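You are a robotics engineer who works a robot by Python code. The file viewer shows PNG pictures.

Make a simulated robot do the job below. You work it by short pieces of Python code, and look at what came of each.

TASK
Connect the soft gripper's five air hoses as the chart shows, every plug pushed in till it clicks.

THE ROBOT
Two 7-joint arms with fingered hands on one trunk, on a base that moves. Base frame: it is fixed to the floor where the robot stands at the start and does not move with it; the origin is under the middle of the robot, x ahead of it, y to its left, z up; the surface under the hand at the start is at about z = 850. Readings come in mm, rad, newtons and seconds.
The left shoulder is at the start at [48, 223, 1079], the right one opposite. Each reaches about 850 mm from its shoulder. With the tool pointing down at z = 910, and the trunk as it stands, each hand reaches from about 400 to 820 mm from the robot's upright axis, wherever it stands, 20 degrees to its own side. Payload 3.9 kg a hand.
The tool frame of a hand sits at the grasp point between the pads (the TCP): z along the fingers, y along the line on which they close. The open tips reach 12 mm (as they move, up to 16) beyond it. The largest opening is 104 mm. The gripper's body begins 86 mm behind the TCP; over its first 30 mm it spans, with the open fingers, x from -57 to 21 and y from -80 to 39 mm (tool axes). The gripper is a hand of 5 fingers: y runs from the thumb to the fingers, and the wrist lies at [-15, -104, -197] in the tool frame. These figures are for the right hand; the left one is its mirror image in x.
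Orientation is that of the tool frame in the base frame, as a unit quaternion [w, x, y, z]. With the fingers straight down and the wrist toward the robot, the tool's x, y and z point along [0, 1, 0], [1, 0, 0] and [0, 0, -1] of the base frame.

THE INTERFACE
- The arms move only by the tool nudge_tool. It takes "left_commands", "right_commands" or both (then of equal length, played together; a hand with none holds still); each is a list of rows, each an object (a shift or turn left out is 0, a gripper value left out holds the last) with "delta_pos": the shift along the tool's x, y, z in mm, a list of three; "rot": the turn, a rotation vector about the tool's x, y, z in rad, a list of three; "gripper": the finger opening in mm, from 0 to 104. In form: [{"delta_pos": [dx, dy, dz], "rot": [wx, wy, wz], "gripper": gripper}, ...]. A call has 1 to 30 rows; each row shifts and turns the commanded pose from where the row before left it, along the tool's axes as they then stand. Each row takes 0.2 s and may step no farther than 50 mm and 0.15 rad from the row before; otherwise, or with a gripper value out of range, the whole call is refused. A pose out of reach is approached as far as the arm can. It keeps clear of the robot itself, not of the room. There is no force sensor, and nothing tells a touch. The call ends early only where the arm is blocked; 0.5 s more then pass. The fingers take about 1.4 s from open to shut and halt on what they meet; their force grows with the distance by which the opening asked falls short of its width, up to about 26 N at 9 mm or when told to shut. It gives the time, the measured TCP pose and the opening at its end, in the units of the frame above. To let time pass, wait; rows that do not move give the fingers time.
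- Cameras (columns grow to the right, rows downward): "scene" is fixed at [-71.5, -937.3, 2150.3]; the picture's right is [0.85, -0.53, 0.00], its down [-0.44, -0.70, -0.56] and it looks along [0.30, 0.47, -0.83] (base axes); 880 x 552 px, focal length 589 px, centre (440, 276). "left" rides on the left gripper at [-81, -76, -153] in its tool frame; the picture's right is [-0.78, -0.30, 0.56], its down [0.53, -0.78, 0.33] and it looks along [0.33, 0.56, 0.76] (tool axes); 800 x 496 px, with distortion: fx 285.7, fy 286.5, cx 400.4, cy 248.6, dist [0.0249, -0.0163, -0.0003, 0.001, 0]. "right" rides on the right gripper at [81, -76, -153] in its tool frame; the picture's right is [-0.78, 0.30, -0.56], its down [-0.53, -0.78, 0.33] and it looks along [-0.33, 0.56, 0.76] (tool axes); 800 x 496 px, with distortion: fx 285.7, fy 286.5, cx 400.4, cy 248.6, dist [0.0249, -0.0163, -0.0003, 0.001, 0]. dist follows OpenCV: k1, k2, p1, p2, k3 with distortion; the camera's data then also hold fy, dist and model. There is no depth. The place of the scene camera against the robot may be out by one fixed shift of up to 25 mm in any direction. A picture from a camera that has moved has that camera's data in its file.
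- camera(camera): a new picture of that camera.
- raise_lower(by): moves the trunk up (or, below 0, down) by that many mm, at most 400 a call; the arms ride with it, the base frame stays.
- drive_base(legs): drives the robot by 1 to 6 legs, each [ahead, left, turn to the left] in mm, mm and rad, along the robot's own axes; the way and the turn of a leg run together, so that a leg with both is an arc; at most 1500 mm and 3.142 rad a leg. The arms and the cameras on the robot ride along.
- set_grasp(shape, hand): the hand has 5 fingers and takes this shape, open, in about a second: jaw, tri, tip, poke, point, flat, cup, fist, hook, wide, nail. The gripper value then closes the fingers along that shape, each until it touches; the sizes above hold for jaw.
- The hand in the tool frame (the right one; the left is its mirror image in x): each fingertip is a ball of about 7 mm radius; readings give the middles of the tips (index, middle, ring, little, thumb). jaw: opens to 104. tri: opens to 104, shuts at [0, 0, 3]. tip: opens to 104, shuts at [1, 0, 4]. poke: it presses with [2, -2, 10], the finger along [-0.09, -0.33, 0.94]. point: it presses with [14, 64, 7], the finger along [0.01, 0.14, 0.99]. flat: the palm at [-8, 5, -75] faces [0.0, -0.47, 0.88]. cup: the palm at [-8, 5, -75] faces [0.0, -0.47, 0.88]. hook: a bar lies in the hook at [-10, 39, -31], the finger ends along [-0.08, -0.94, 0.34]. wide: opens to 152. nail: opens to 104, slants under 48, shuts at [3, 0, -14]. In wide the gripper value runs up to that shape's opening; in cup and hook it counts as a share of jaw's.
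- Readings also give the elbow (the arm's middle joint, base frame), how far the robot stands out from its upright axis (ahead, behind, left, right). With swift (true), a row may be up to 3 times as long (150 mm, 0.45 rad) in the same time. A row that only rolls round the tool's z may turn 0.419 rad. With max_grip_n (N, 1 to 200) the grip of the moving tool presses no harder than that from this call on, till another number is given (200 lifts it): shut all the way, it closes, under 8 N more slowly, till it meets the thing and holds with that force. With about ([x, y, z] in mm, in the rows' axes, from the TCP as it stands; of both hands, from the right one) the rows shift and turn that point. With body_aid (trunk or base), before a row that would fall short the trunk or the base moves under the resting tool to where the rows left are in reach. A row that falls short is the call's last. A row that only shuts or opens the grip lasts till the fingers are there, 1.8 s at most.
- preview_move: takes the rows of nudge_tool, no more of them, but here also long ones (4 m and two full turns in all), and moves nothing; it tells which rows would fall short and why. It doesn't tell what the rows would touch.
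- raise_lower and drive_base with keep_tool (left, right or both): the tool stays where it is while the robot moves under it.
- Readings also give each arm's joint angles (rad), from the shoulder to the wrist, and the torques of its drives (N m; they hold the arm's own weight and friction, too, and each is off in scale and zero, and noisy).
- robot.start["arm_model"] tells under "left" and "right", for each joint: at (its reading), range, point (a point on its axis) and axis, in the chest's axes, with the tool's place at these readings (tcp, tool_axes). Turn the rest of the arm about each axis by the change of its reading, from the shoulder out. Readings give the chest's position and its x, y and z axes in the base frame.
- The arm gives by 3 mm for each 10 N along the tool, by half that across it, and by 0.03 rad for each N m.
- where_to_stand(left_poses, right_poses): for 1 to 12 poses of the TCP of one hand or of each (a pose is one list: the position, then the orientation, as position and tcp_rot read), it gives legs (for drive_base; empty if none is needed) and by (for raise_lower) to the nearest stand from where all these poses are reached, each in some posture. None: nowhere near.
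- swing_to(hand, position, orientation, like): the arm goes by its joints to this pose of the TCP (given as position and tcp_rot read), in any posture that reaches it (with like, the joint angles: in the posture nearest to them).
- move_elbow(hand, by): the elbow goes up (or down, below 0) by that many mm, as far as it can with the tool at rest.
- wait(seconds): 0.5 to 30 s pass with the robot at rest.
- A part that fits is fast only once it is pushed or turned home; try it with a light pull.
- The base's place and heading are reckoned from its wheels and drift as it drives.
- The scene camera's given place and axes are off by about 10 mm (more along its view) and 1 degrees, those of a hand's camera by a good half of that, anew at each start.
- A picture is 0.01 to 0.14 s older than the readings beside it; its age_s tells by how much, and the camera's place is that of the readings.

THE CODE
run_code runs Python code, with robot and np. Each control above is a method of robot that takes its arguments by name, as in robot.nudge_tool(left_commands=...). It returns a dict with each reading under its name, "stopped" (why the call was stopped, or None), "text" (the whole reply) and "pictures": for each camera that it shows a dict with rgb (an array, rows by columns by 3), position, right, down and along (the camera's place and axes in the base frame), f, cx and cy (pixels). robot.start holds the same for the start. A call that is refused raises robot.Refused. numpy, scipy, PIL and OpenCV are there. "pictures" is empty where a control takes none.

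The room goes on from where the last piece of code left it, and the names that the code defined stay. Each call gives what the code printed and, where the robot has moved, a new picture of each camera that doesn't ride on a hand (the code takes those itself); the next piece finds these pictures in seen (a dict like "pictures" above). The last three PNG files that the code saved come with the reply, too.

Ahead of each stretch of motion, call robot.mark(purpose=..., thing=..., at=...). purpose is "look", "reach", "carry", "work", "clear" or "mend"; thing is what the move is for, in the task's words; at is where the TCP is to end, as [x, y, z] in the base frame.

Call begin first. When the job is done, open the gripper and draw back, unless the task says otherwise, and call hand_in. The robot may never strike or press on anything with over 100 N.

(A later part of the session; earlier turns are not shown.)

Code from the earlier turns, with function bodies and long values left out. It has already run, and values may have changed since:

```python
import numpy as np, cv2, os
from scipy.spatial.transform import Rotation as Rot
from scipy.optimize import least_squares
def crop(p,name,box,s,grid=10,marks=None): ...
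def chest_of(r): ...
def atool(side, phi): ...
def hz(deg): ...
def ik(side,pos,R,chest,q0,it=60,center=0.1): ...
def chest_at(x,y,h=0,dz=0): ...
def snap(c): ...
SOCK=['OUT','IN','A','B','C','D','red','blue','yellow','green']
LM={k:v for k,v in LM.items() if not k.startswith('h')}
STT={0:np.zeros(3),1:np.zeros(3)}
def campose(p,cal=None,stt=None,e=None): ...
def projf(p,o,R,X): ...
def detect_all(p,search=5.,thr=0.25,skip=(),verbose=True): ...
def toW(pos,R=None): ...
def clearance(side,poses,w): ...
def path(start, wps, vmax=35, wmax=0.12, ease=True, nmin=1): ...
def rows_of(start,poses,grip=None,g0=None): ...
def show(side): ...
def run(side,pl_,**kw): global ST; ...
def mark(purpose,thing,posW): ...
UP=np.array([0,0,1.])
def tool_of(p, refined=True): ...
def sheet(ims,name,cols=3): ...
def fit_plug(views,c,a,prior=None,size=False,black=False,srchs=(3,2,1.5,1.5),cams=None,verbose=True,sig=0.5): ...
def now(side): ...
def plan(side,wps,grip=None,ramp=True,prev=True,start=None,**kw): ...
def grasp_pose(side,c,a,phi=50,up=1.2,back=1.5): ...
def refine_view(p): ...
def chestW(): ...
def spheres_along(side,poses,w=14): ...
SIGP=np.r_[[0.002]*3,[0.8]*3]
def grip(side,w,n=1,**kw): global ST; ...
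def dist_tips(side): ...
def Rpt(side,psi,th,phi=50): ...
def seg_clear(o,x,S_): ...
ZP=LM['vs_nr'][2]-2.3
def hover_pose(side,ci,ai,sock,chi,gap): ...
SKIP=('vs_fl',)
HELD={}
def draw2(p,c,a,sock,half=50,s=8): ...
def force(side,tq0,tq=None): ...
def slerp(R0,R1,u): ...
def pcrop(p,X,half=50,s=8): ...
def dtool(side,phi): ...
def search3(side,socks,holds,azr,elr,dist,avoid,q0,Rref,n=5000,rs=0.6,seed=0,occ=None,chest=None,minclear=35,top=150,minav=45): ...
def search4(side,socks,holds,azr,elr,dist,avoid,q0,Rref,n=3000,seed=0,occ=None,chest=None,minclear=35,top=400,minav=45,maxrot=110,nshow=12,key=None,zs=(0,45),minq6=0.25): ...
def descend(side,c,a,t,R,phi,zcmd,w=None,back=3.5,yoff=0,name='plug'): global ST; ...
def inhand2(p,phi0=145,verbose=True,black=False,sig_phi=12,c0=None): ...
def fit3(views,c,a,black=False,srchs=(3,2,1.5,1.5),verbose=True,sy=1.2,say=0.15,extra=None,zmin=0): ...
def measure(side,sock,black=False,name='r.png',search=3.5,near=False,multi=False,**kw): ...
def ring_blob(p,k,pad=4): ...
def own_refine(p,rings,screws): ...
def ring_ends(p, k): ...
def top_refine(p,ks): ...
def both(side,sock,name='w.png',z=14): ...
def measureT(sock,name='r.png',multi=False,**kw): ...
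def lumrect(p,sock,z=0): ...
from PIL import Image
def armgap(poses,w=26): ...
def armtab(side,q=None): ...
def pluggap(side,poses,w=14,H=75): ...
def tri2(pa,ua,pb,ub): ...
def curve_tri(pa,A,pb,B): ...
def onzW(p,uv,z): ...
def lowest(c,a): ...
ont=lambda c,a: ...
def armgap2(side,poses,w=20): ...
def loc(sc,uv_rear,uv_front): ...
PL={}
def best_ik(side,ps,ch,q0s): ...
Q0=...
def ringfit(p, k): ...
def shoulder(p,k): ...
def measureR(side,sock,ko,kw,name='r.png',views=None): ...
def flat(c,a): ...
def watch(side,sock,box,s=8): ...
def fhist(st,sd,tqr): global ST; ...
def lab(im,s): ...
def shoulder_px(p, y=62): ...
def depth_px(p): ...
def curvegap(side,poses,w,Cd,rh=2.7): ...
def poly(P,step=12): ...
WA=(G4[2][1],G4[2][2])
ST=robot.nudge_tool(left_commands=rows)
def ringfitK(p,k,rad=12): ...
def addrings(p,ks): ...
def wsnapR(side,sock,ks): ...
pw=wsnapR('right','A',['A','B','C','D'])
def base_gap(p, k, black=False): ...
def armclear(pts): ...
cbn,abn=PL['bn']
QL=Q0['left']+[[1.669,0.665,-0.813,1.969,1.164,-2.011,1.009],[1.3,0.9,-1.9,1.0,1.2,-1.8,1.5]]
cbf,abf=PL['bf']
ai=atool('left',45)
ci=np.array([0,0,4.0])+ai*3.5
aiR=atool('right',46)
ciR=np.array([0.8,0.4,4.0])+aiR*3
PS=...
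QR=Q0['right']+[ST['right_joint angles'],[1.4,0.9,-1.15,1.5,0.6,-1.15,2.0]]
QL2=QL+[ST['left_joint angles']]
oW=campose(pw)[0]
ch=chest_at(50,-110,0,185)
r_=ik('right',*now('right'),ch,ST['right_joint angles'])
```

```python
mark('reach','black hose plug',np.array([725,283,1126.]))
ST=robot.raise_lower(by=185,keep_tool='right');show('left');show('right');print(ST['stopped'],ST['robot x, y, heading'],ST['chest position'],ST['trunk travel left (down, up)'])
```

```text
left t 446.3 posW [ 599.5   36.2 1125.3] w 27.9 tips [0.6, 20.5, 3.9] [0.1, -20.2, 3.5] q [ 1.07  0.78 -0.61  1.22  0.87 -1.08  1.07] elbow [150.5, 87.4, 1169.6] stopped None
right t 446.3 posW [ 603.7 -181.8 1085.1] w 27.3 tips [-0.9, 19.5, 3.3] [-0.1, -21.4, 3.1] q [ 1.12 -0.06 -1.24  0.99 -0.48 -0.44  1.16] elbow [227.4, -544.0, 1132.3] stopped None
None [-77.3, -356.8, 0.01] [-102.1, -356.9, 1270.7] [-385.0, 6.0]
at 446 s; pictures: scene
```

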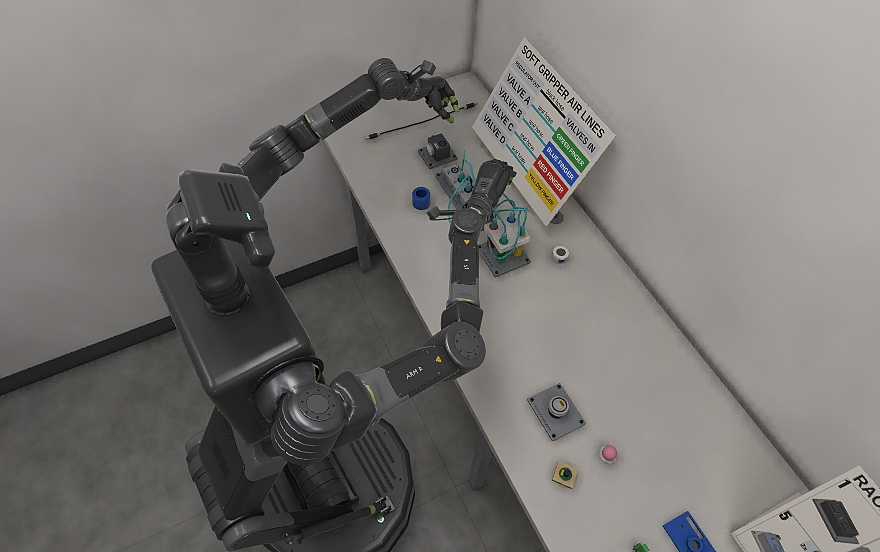

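```python
cpN,cRN=chest_of(ST);bN=np.array(ST['robot x, y, heading']);print(cRN.round(3),ST['stands out'])
def chest_now_at(x,y,h=0):
    Rz=Rot.from_euler('z',h-bN[2]).as_matrix();return toW(np.array([x,y,0])+Rz@(cpN-np.r_[bN[:2],0]),Rz@cRN)
QL3=QL2+[ST['left_joint angles']];QR3=QR+[ST['right_joint angles']]
for bx,by,h in[(50,-110,0),(80,-110,0),(100,-110,0),(90,-150,0),(90,-80,0),(80,-110,-0.15)]:
    ch=chest_now_at(bx,by,h);s=''
    for k,(sd,ps) in PS.items():
        r_=best_ik(sd,ps,ch,QL3 if sd=='left' else QR3);s+=' %s %s'%(k,('%.2f'%r_[2]) if r_[1]<2 else 'x%d'%r_[1])
    print(bx,by,h,s)
sc=snap('scene')
for uv in[(414,470),(412,510),(390,430),(383,420)]: print(uv,[onzW(sc,uv,z).round() for z in(150,300)])
for uv in[(366,270),(478,492)]: print('leg',onzW(sc,uv,0).round())
```

```text
[[ 1.    -0.003  0.003]
 [ 0.003  1.     0.002]
 [-0.003 -0.002  1.   ]] [711.0, 304.0, 525.0, 278.0]
50 -110 0  bn 0.10 IN 0.61 bf1 0.63 bf2 x42 OUT 0.86 red 0.28 WA 0.55
80 -110 0  bn 0.19 IN 0.57 bf1 0.89 bf2 0.09 OUT 1.06 red 0.27 WA 0.44
100 -110 0  bn 0.19 IN 0.56 bf1 1.02 bf2 0.54 OUT 1.07 red 0.26 WA 0.37
90 -150 0  bn 0.22 IN 0.63 bf1 0.89 bf2 x11 OUT 1.00 red 0.23 WA 0.42
90 -80 0  bn 0.17 IN 0.54 bf1 1.00 bf2 0.54 OUT 1.13 red 0.30 WA 0.40
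80 -110 -0.15  bn 0.20 IN 0.60 bf1 1.09 bf2 0.66 OUT 1.05 red 0.25 WA 0.56
(414, 470) [array([ 173., -446.,  150.]), array([ 155., -483.,  300.])]
(412, 510) [array([ 102., -552.,  150.]), array([  89., -581.,  300.])]
(390, 430) [array([ 172., -284.,  150.]), array([ 154., -333.,  300.])]
(383, 420) [array([ 169., -240.,  150.]), array([ 151., -293.,  300.])]
leg [455. 448.   0.]
leg [ 344. -594.    0.]
at 446 s; pictures: none, as the robot has not moved
```

```python
mark('reach','black hose plug',np.array([772,283,1125.]))
ST=robot.drive_base(legs=[[174,245,0]],keep_tool='right');show('left');show('right');print(ST['stopped'],ST['robot x, y, heading'],ST['chest position'],ST['stands out'])
STT[2]=STT[1].copy();STAND=2
pr=snap('right');pl=snap('left')
Image.fromarray(pr['rgb']).resize((1600,992),Image.BICUBIC).save('r.png')
Image.fromarray(pl['rgb']).resize((1600,992),Image.BICUBIC).save('l.png')
```

```text
left t 452.9 posW [ 773.5  280.9 1125.4] w 27.9 tips [0.6, 20.5, 3.9] [0.1, -20.2, 3.5] q [ 1.08  0.78 -0.61  1.21  0.88 -1.08  1.07] elbow [327.1, 335.6, 1169.6] stopped None
right t 452.9 posW [ 604.8 -182.4 1086.7] w 27.3 tips [-0.9, 19.5, 3.3] [-0.1, -21.4, 3.1] q [ 0.84  0.87 -1.2   2.13 -0.39 -0.64  1.14] elbow [280.7, -573.6, 1124.4] stopped None
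None [96.8, -108.8, -0.004] [69.5, -111.1, 1271.2] [710.0, 306.0, 523.0, 532.0]
at 453 s; pictures: scene, r.png, l.png
```

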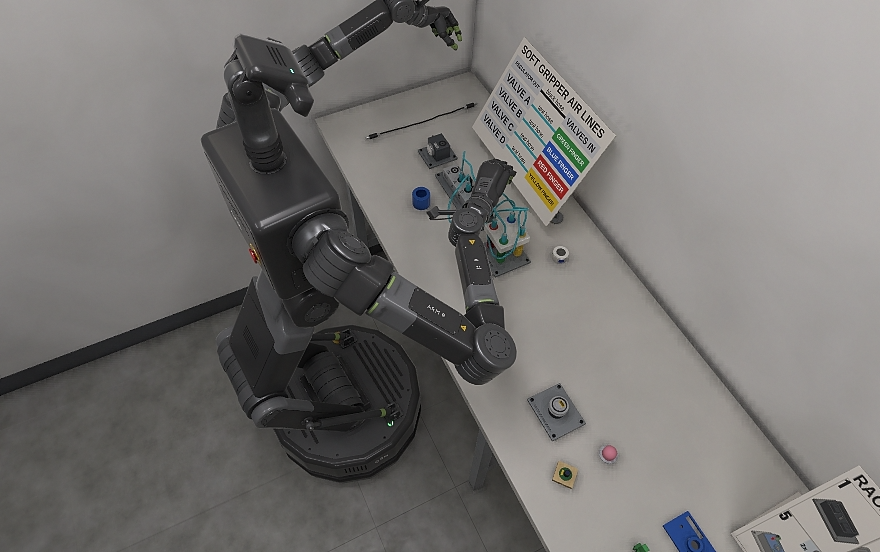

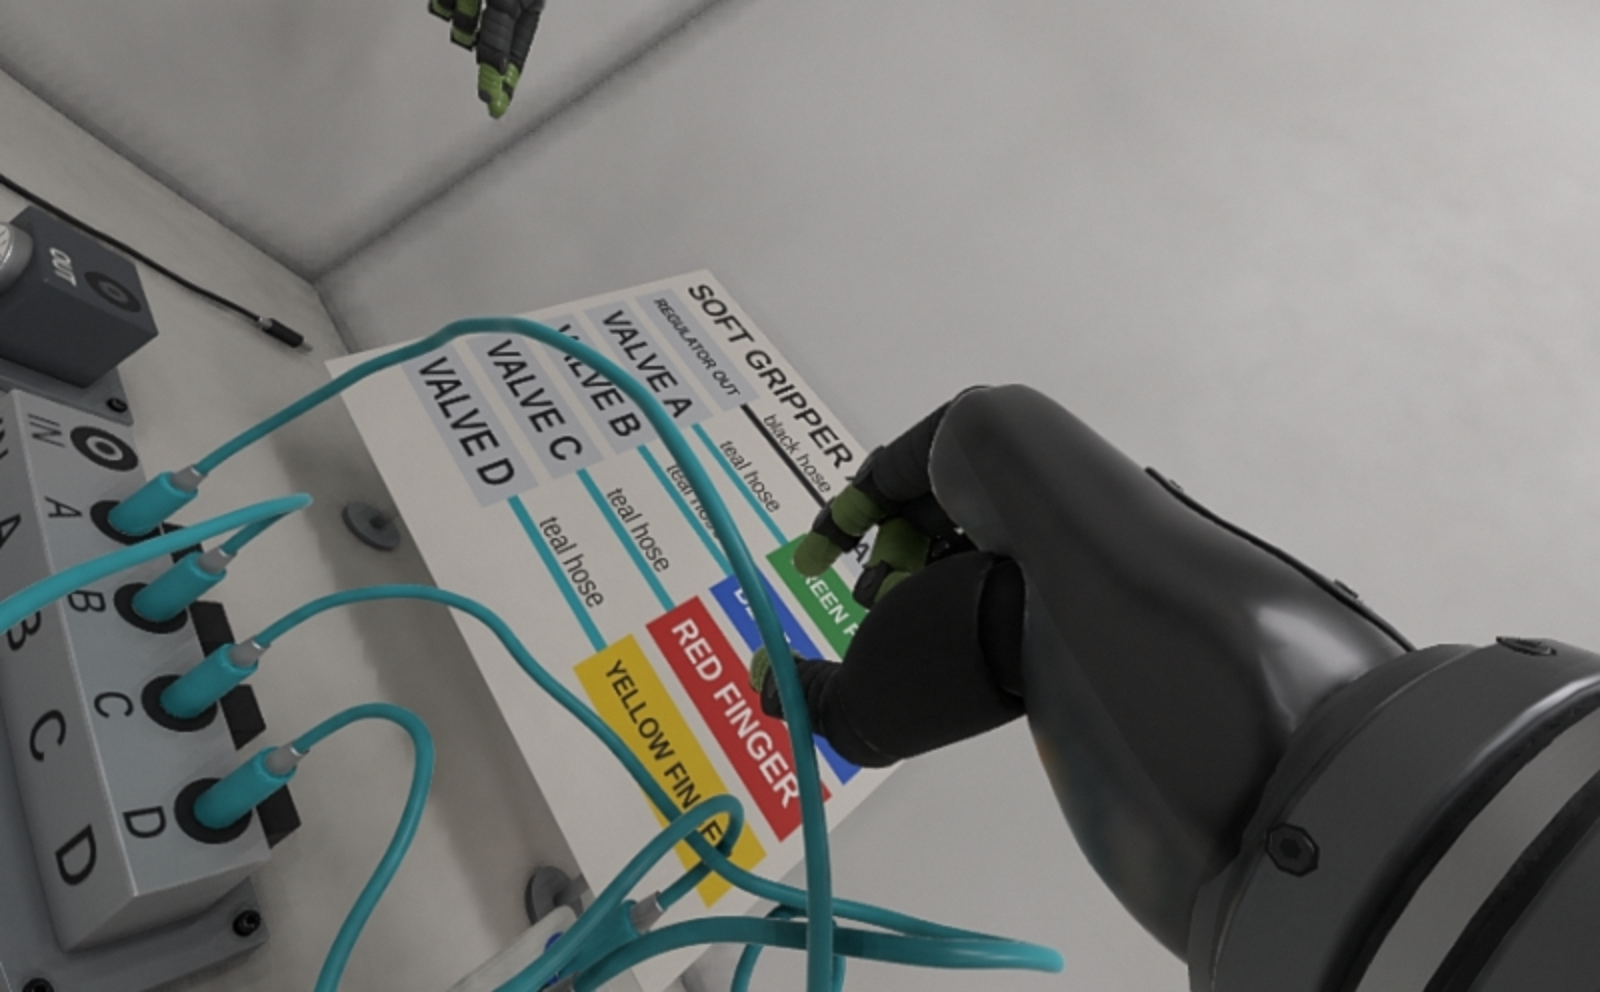

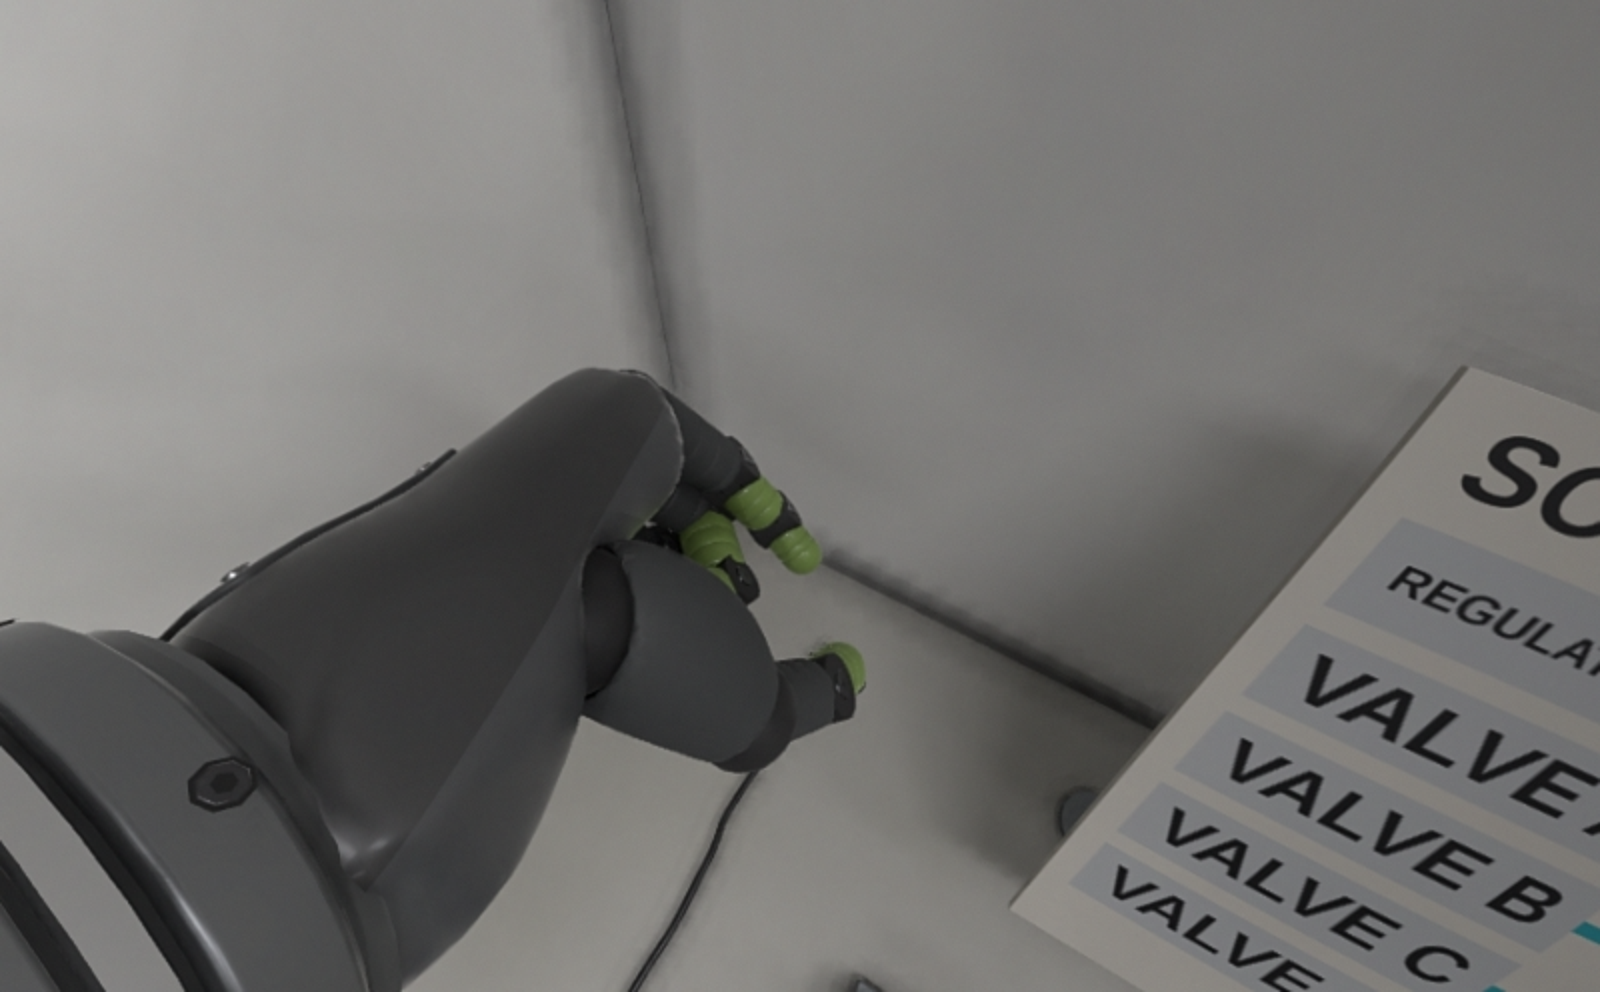

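```python
def fitstand(views):
    views=[p for p in views if p['obs']]
    def f(x):
        r=list((x[:3]*[1,1,0.001]-STT[1])/[15,15,0.02])
        for i,p in enumerate(views):
            e=x[3+6*i:9+6*i];o,R=campose(p,stt=x[:3]*[1,1,0.001],e=e*SIGP);X=np.array([LM[k] for k in p['obs']]);uv=np.array(list(p['obs'].values()));sg=np.array([0.2 if k in SOCK else 0.4 for k in p['obs']])[:,None]
            r+=list(((projf(p,o,R,X)[0]-uv)/sg).ravel())+list(e)
        return np.array(r)
    s=least_squares(f,np.r_[STT[STAND]*[1,1,1000],np.zeros(6*len(views))],loss='soft_l1',f_scale=2);STT[STAND]=s.x[:3]*[1,1,0.001]
    for i,p in enumerate(views): p['e']=s.x[3+6*i:9+6*i]*SIGP
    print('stand',STT[STAND].round(4),'sd',np.sqrt(np.diag(np.linalg.inv(s.jac.T@s.jac)))[:3].round(1),'rms',np.sqrt((s.fun**2).mean()).round(2))
print(SIGP,SOCK,SKIP)
detect_all(pr,7,skip=SKIP,verbose=False);print(pr['obs'],{k:projf(pr,*campose(pr),LM[k])[0].round(1) for k in pr['obs']})
fitstand([pr]);detect_all(pr,2.5,skip=SKIP,verbose=False);addrings(pr,list('ABCD'));fitstand([pr]);refine_view(pr);print(pr['obs'].keys())
c,a=fit_plug([pr],*PL['bf'],prior=flat,black=True,srchs=(4,3,2,1.5));print(PL['bf'])
sheet([draw2(pr,*PL['bf'],PL['bf'][0],half=30,s=12),pcrop(pr,LM['IN'],30,12)],'r.png')
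```

```text
[0.002 0.002 0.002 0.8   0.8   0.8  ] ['OUT', 'IN', 'A', 'B', 'C', 'D', 'red', 'blue', 'yellow', 'green'] ('vs_fl',)
{'OUT': array([ 56.272, 145.464]), 'IN': array([ 52.012, 223.827]), 'vs_fr': array([122.534, 461.186])} {'OUT': array([[ 52.6, 140.6]]), 'IN': array([[ 48.5, 219. ]]), 'vs_fr': array([[120.5, 456.1]])}
stand [-3.38   9.903  0.011] sd [1.1 1.  2.6] rms 0.31
  view 351 n 7 res [0.6 0.2 0.6 1.1 0.1 0.2 0.2] e [0.4 0.9 0.4] [ 0.52 -0.48 -0.09]
stand [-3.563  9.935  0.011] sd [1.  0.9 2.3] rms 0.33
  view 351 n 7 res [0.6 0.2 0.6 1.1 0.1 0.2 0.2] e [0.6 0.9 0.2] [ 0.55 -0.45  0.02]
dict_keys(['OUT', 'IN', 'vs_fr', 'A', 'B', 'C', 'D'])
plug [840.77 293.85 856.13] [ 0.996 -0.091 -0.002] az -5.2 n [41] rms 0.33 sd [0.62 0.53 0.2  0.86 0.49] 
(array([839.865, 294.263, 856.145]), array([ 0.993, -0.116, -0.   ]))
at 453 s; pictures: r.png
```

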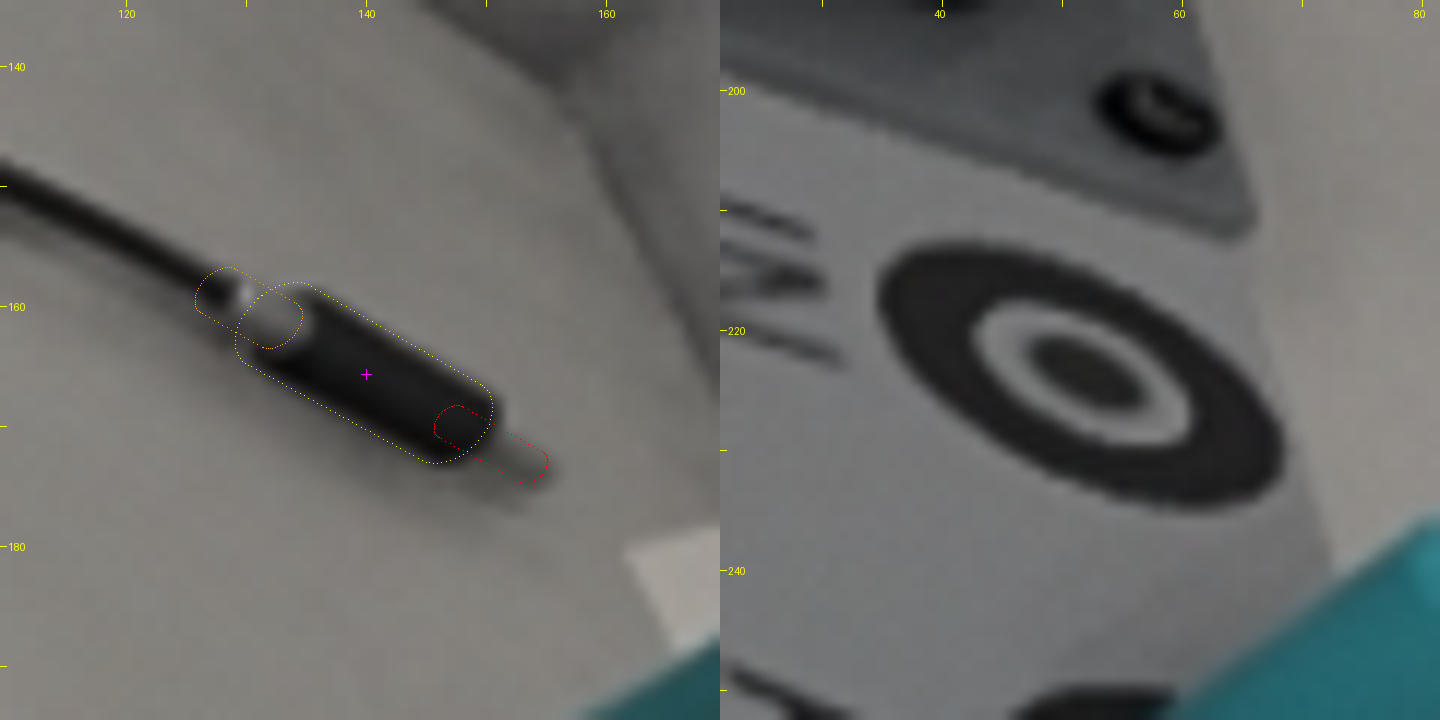

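```python
sc=snap('scene');c,a=fit_plug([sc],*PL['bn'],prior=flat,black=True,srchs=(2,1.5,1.2));print(PL['bn'])
cbn,abn=PL['bn']
pg,Rg=grasp_pose('left',cbn,abn,phi=46,up=0,back=4);t,R=now('left')
wps=[((660,305,1085),slerp(R,Rg,0.35)),((545,328,975),slerp(R,Rg,0.85)),(pg+UP*20,Rg)]
pl_=plan('left',wps,grip=28,vmax=32,wmax=0.12)
q=np.array(ST['left_joint angles']);ch=chestW()
for ps in pl_[1][::2]+[pl_[1][-1],(pg,Rg)]:
    q,err,marg,pts=ik('left',*ps,ch,q,it=15,center=0.05);print(q.round(2),round(err),round(marg,2),pts[3].round(),round(armclear(pts)))
print(robot.preview_move(left_commands=pl_[0])['text'])
draw2(sc,cbn,abn,cbn,half=25,s=16).save('s.png')
```

```text
plug [505.48 333.43 856.15] [-0.994  0.108  0.   ] az 173.8 n [34] rms 0.28 sd [0.86 0.46 0.2  1.05 0.67] 
(array([505.528, 333.331, 856.145]), array([-0.994,  0.11 ,  0.   ]))
left 17 rows; clearance {'table': (19.4, 16, 1), 'reg': (22.4, 16, 23)}
every row is in reach
[ 1.08  0.8  -0.63  1.24  0.86 -1.13  1.1 ] 0 0.88 [ 316.  347. 1173.] 109
[ 1.1   0.85 -0.7   1.36  0.81 -1.36  1.21] 0 0.65 [ 308.  357. 1182.] 101
[ 1.14  0.87 -0.8   1.43  0.78 -1.58  1.29] 0 0.43 [ 306.  362. 1190.] 97
[ 1.18  0.87 -0.91  1.44  0.77 -1.77  1.34] 0 0.24 [ 310.  360. 1197.] 98
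[ 1.21  0.85 -1.05  1.42  0.77 -1.91  1.39] 0 0.1 [ 317.  356. 1200.] 102
[ 1.24  0.82 -1.23  1.34  0.81 -2.01  1.45] 1 0.0 [ 327.  347. 1201.] 110
[ 1.3   0.75 -1.49  1.2   0.92 -2.01  1.51] 13 0.0 [ 345.  328. 1204.] 126
[ 1.24  0.65 -1.62  1.02  0.96 -1.99  1.53] 0 0.01 [ 357.  303. 1181.] 111
[ 1.19  0.56 -1.69  0.84  0.99 -1.94  1.51] 0 0.06 [ 367.  277. 1161.] 63
[ 1.2   0.55 -1.73  0.84  1.03 -1.93  1.52] 0 0.07 [ 369.  277. 1164.] 63
[ 1.18  0.51 -1.76  0.76  1.04 -1.88  1.51] 0 0.13 [ 371.  264. 1154.] 43
every row is in reach
left fingertips at the last pose, as now bent (base frame): [[520.0, 341.0, 876.0], [548.0, 314.0, 918.0], [542.0, 311.0, 935.0], [539.0, 311.0, 948.0], [516.0, 300.0, 877.0]]
at 453 s; pictures: scene, s.png
```

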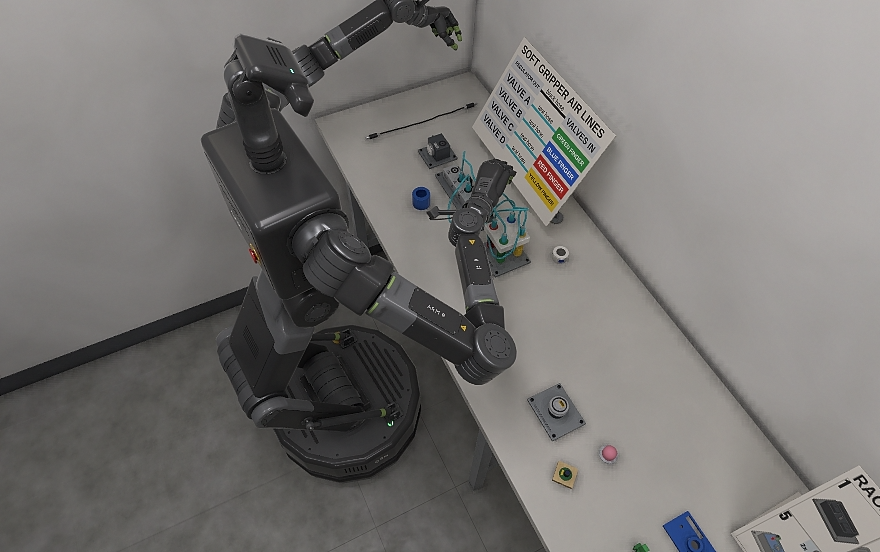

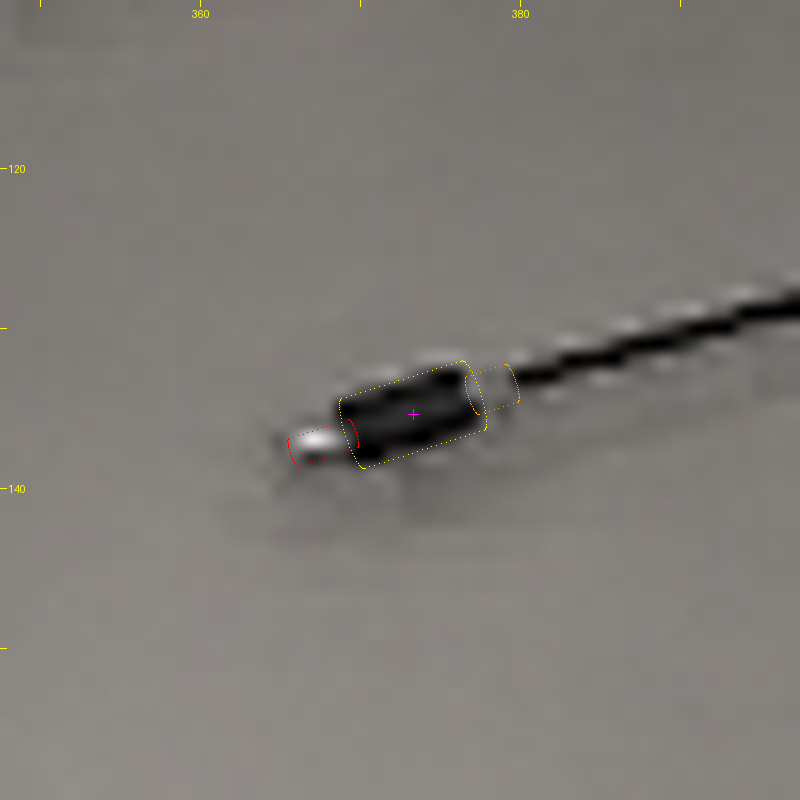

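```python
wps=[((665,305,1055),slerp(R,Rg,0.25)),((560,328,950),slerp(R,Rg,0.72)),(pg+UP*18,Rg)]
pl_=plan('left',wps,grip=28,vmax=32,wmax=0.12)
q=np.array(ST['left_joint angles']);mm=[]
for ps in pl_[1]:
    q,err,marg,pts=ik('left',*ps,ch,q,it=15,center=0.05);mm.append(round(marg,2))
print(mm)
if min(mm)>0.02:
    mark('reach','black hose plug',pg+UP*18)
    run('left',pl_)
    sc=snap('scene');pl=snap('left');pr=snap('right')
    c,a=fit_plug([pl],cbn,abn,prior=lambda c,a:[a[2]/0.01,(c-cbn)@abn/1.0,(c[2]-ZP)/1.0],srchs=(6,4,3,2,1.5),black=True)
    t,R=tool_of(pl);T=np.array(ST['left_fingertips']);tipsW=t+T[[0,4]]@R.T;print('from tips',((c-tipsW.mean(0))@np.c_[a,np.cross(UP,a),UP]).round(1))
    uv=projf(sc,*campose(sc),tipsW)[0]
    sheet([draw2(pl,c,a,c),crop(sc,None,(350,110,400,160),16,marks=uv)],'l.png')
```

```text
left 16 rows; clearance {'table': (17.4, 15, 1), 'reg': (21.4, 15, 23)}
every row is in reach
[np.float64(0.89), np.float64(0.83), np.float64(0.74), np.float64(0.65), np.float64(0.56), np.float64(0.47), np.float64(0.38), np.float64(0.3), np.float64(0.24), np.float64(0.18), np.float64(0.13), np.float64(0.09), np.float64(0.07), np.float64(0.05), np.float64(0.05), np.float64(0.06)]
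left t 456.6 posW [510.2 329.2 878.5] w 29.4 tips [0.4, 20.8, 3.9] [0.1, -20.2, 3.5] q [ 1.09  0.56 -1.44  0.86  0.78 -2.02  1.46] elbow [360.9, 266.0, 1137.7] stopped None
  err [-2.1 -3.9  1.7] [-3. -2.  2.]
plug [498.2  337.89 856.7 ] [-0.993  0.121 -0.005] az 173.0 n [44] rms 1.22 sd [1.23 0.69 0.52 0.31 0.13] 
from tips [  9.7  -4.1 -19.5]
at 457 s; pictures: scene, l.png
```

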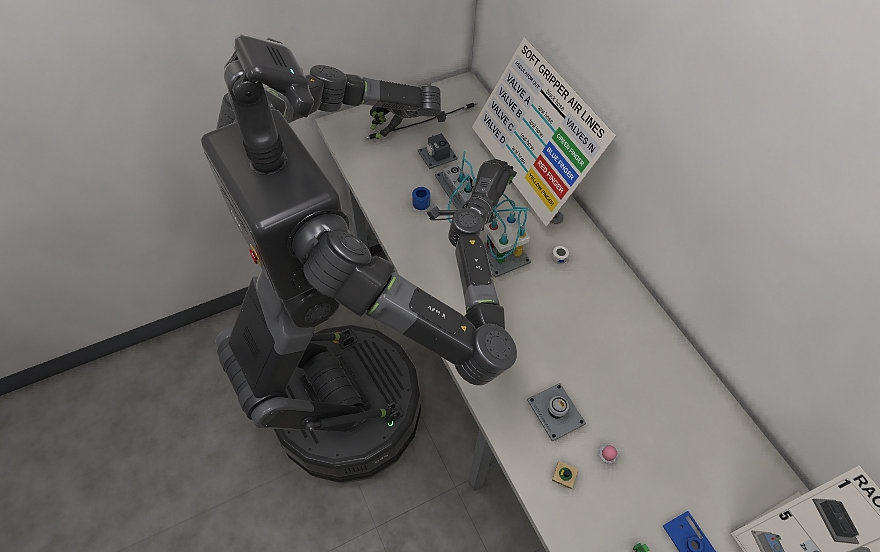

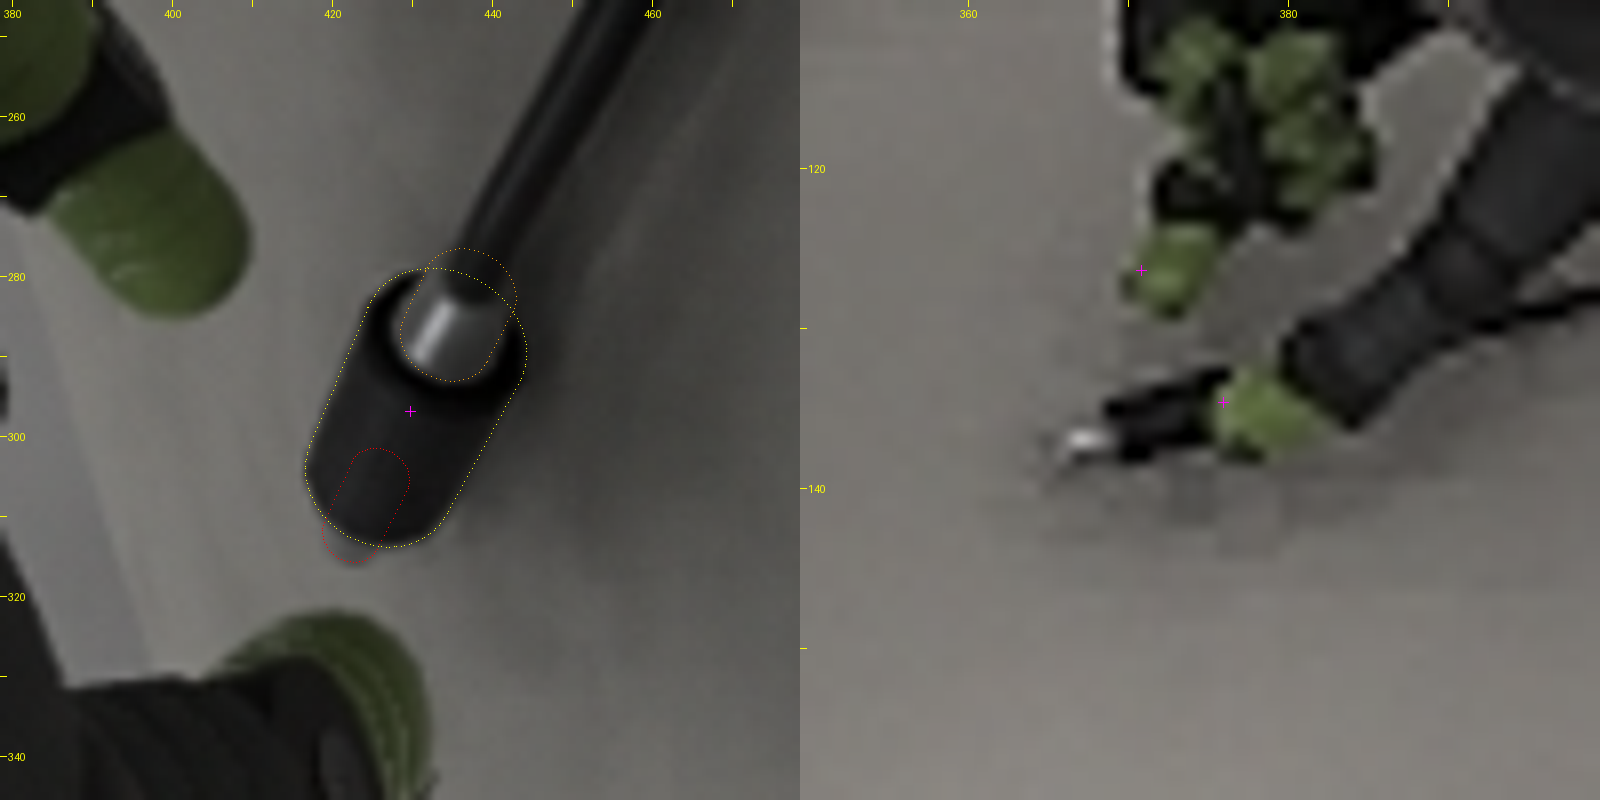

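```python
t,R=now('left');d_=abn*3+np.array([0.3,2.8,-19.5])
poses=[(t+d_*[u,u,v],R) for u,v in[(0.6,0.2),(0.95,0.45),(1,0.68),(1,0.87),(1,1)]]
rows=rows_of((t,R),poses,24);print(robot.preview_move(left_commands=rows)['text'][:200])
mark('reach','black hose plug',t+d_);tq=ST['left_joint torques']
ST=robot.nudge_tool(left_commands=rows);show('left');print(force('left',tq))
pl=snap('left');sc=snap('scene');sheet([crop(pl,None,(360,250,460,350),8),crop(sc,None,(350,110,400,160),16)],'l.png')
```

```text
every row is in reach
left fingertips at the last pose, as now bent (base frame): [[518.0, 345.0, 854.0], [545.0, 317.0, 896.0], [539.0, 314.0, 913.0], [536.0, 314.0, 926.0], [513.0, 303.0, 855.0]]
left t 458.1 posW [509.4 332.2 860.7] w 24.2 tips [-0.9, 17.4, 3.7] [0.6, -19.9, 2.9] q [ 1.06  0.53 -1.44  0.78  0.76 -1.97  1.44] elbow [362.7, 260.3, 1130.4] stopped None
(array([-0.7, -0.7,  7.2]), 6.5)
at 458 s; pictures: scene, l.png
```

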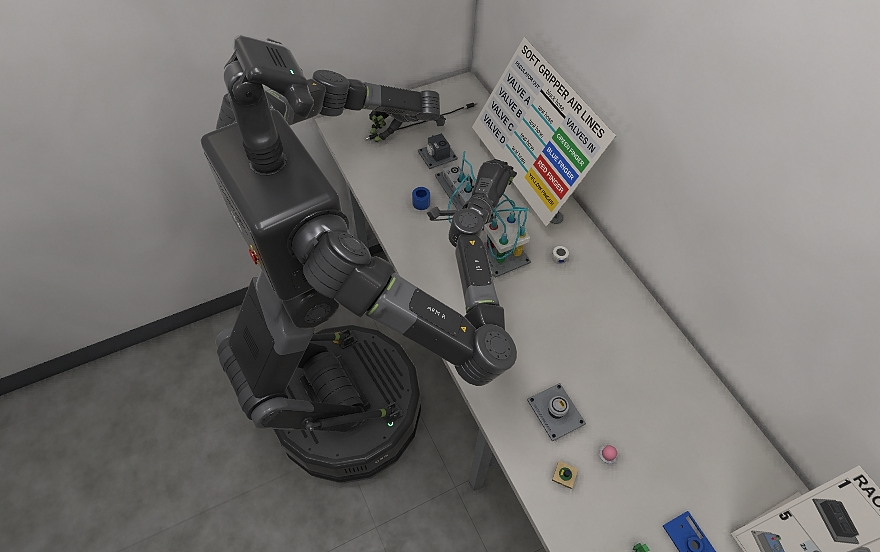

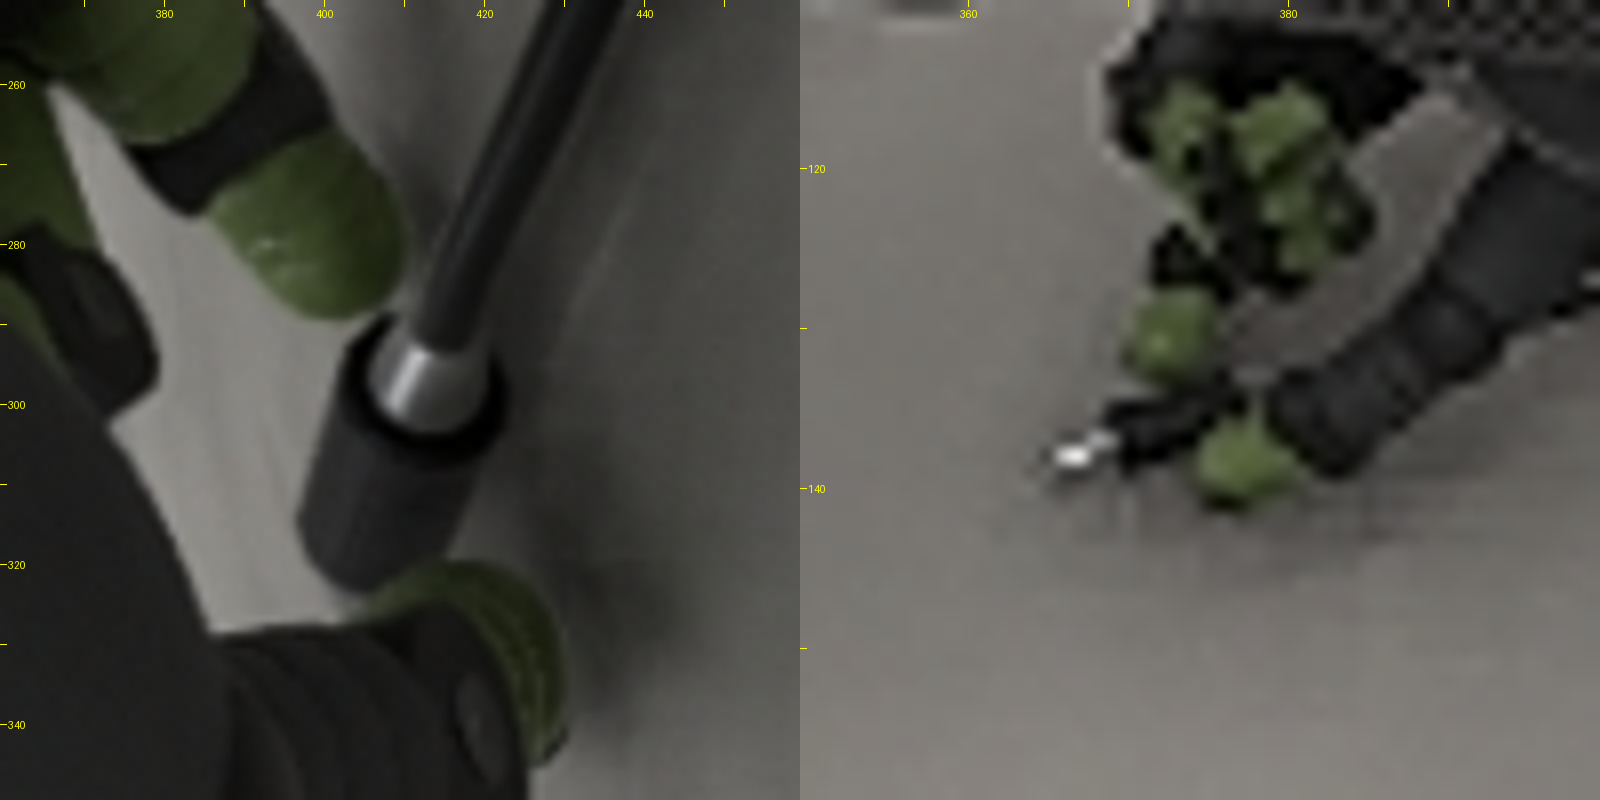

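```python
grip('left',0,n=5,max_grip_n=6);D=dist_tips('left');print('D',D)
if 22<D<28:
    t,R=now('left');R1=Rpt('left',173.7,8,46);mark('carry','black hose plug',t+UP*30)
    poses=[(t+UP*4,R),(t+UP*14+[1,0,0],slerp(R,R1,0.35)),(t+UP*30+[3,-1,0],R1)]
    run('left',(rows_of((t,R),poses),poses),max_grip_n=8);print('D',dist_tips('left'))
pl=snap('left');t,R=tool_of(pl);HELD['c']=np.array([1.2,0.0,6.5]);HELD['a']=atool('left',46);sc=snap('scene')
sheet([draw2(pl,t+R@HELD['c'],R@HELD['a'],t),crop(sc,None,(350,105,400,155),16)],'l.png')
```

```text
left t 459.7 posW [510.5 334.8 861. ] w 7.8 tips [0.6, 14.4, 4.8] [0.6, -10.9, 2.5] q [ 1.06  0.53 -1.44  0.78  0.76 -1.97  1.44] elbow [362.7, 260.3, 1130.4] stopped None
D 25.4
left t 460.8 posW [509.6 332.6 887.2] w 7.9 tips [-0.7, 12.0, 4.3] [-0.2, -11.5, 3.1] q [ 1.08  0.69 -1.4   1.09  0.8  -2.    1.6 ] elbow [339.2, 303.8, 1151.9] stopped None
  err [-1.6 -3.6 -2.3] [-5. -4. -2.]
D 23.5
at 461 s; pictures: scene, l.png
```

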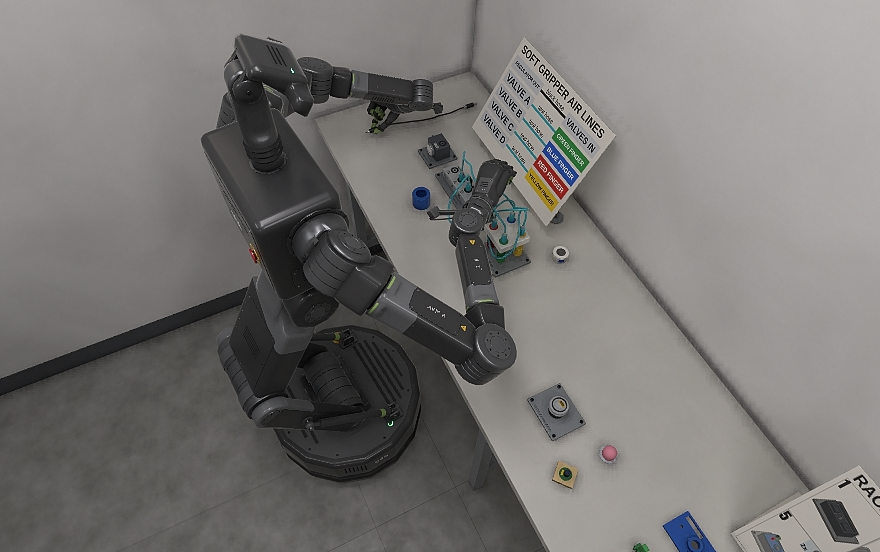

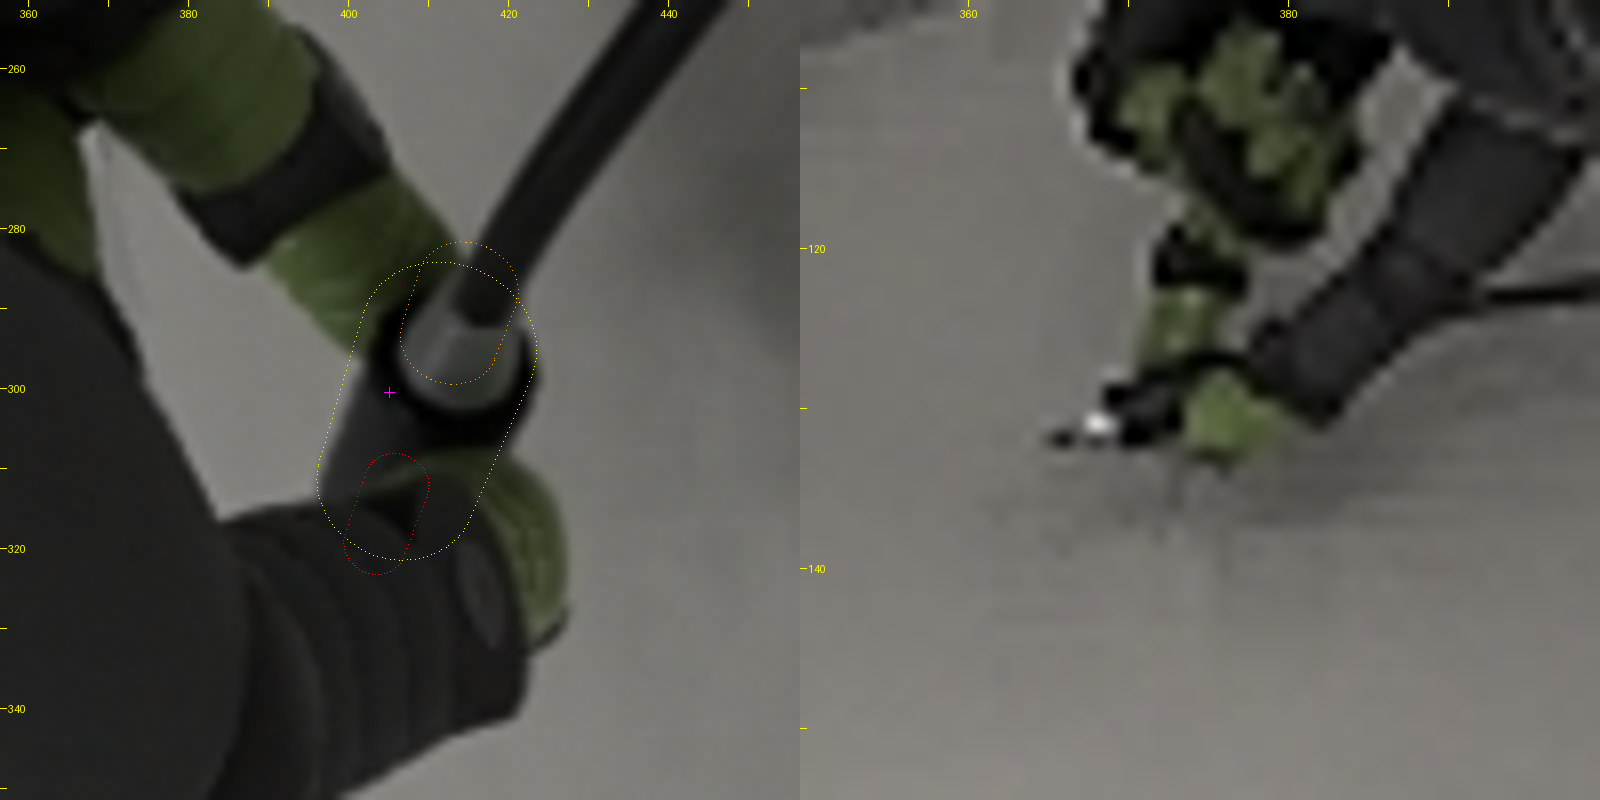

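```python
HELD['c']=np.array([0.8,-0.3,6.8]);HELD['a']=atool('left',44)
chi=-18;ph,Rh=hover_pose('left',HELD['c'],HELD['a'],'IN',chi,12)
wps=[((532,325,915),Rpt('left',173,25,46)),((572,300,955),Rpt('left',173,58,46))]
pl_=plan('left',wps,vmax=25,wmax=0.11)
wps2=[((605,225,972),Rpt('left',172,84,46)),((622,110,968),Rh),(ph+[0,6,14],Rh),(ph,Rh)]
pl2=path(wps[-1],wps2,vmax=25,wmax=0.1);print(len(pl2),clearance('left',pl2,14),pluggap('left',pl2,H=130),armgap2('left',pl2))
q=np.array(ST['left_joint angles']);ch=chestW()
for ps in (pl_[1]+pl2)[::2]:
    q,err,marg,pts=ik('left',*ps,ch,q,it=15,center=0.02);print(q.round(2),round(err),round(marg,2),pts[3].round(),round(armclear(pts)))
```

```text
left 10 rows; clearance {'table': (30.9, 0, 1)}
every row is in reach
14 {'valves': (32.3, 13, 1), 'reg': (39.1, 13, 11)} {'A': (19, 16)} (116, 13)
[ 1.09  0.72 -1.42  1.14  0.82 -1.98  1.64] 0 0.02 [ 331.  319. 1155.] 97
[ 1.11  0.81 -1.39  1.32  0.82 -1.94  1.77] 0 0.07 [ 317.  341. 1168.] 117
[ 1.12  0.89 -1.36  1.49  0.8  -1.87  1.92] 0 0.14 [ 300.  360. 1178.] 100
[ 1.11  0.96 -1.34  1.63  0.75 -1.78  2.07] 0 0.22 [ 284.  375. 1184.] 87
[ 1.08  1.01 -1.32  1.74  0.67 -1.7   2.21] 0 0.31 [ 270.  385. 1186.] 78
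[ 1.07  1.02 -1.32  1.79  0.63 -1.67  2.28] 0 0.34 [ 266.  387. 1186.] 76
[ 1.04  1.01 -1.31  1.87  0.51 -1.62  2.43] 0 0.38 [ 265.  385. 1179.] 78
[ 0.98  0.97 -1.31  1.93  0.33 -1.6   2.61] 0 0.39 [ 269.  377. 1164.] 86
[ 0.95  0.89 -1.32  1.95  0.21 -1.6   2.67] 0 0.34 [ 281.  360. 1147.] 101
[ 0.93  0.8  -1.33  1.94  0.12 -1.6   2.68] 0 0.32 [ 296.  339. 1130.] 121
[ 0.9   0.69 -1.34  1.92  0.04 -1.63  2.69] 0 0.31 [ 309.  312. 1110.] 139
[ 0.85  0.58 -1.35  1.84 -0.03 -1.66  2.7 ] 0 0.3 [ 318.  281. 1088.] 117
at 461 s; pictures: scene
```

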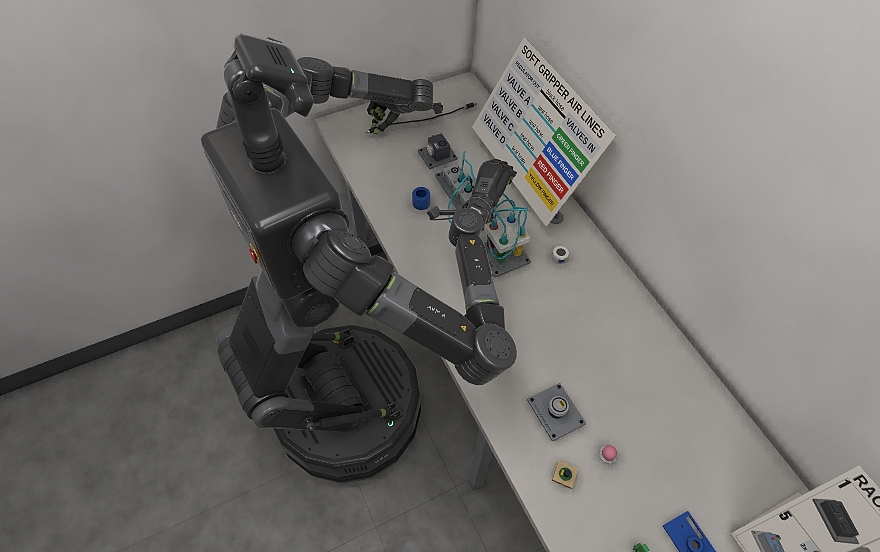

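```python
mark('carry','black hose plug for IN',ph)
run('left',pl_,max_grip_n=11);D=dist_tips('left');print('D',D)
pl=snap('left');t,R=tool_of(pl);im1=draw2(pl,t+R@HELD['c'],R@HELD['a'],t);im1.save('l.png')
if D>21:
    pl_=plan('left',wps2,vmax=25,wmax=0.1)
    run('left',pl_,max_grip_n=13);print('D',dist_tips('left'))
    pl=snap('left');pr=snap('right');t,R=tool_of(pl)
    sheet([im1,draw2(pl,t+R@HELD['c'],R@HELD['a'],t)],'l.png')
    Image.fromarray(pr['rgb']).resize((1600,992),Image.BICUBIC).save('r.png')
    Image.fromarray(pl['rgb']).resize((1600,992),Image.BICUBIC).save('l2.png')
```

```text
left t 464.0 posW [576.  301.5 956.4] w 6.1 tips [-0.1, 12.6, 4.9] [-1.1, -10.7, 2.9] q [ 1.    1.   -1.2   1.76  0.62 -1.71  2.19] elbow [277.0, 376.5, 1174.0] stopped None
  err [4.  1.5 1.4] [-6.  5. -0.]
D 23.4
left 14 rows; clearance {'valves': (32.3, 13, 1), 'reg': (39.1, 13, 11)}
every row is in reach
left t 468.1 posW [625.7  50.1 932.4] w 5.2 tips [-0.9, 12.7, 4.6] [-1.1, -10.7, 2.9] q [ 0.82  0.54 -1.32  1.8  -0.06 -1.64  2.69] elbow [322.3, 264.1, 1078.4] stopped None
  err [ 5.  -4.1  0.7] [ 1. -6.  3.]
D 23.5
at 468 s; pictures: scene, l.png, r.png, l2.png
```

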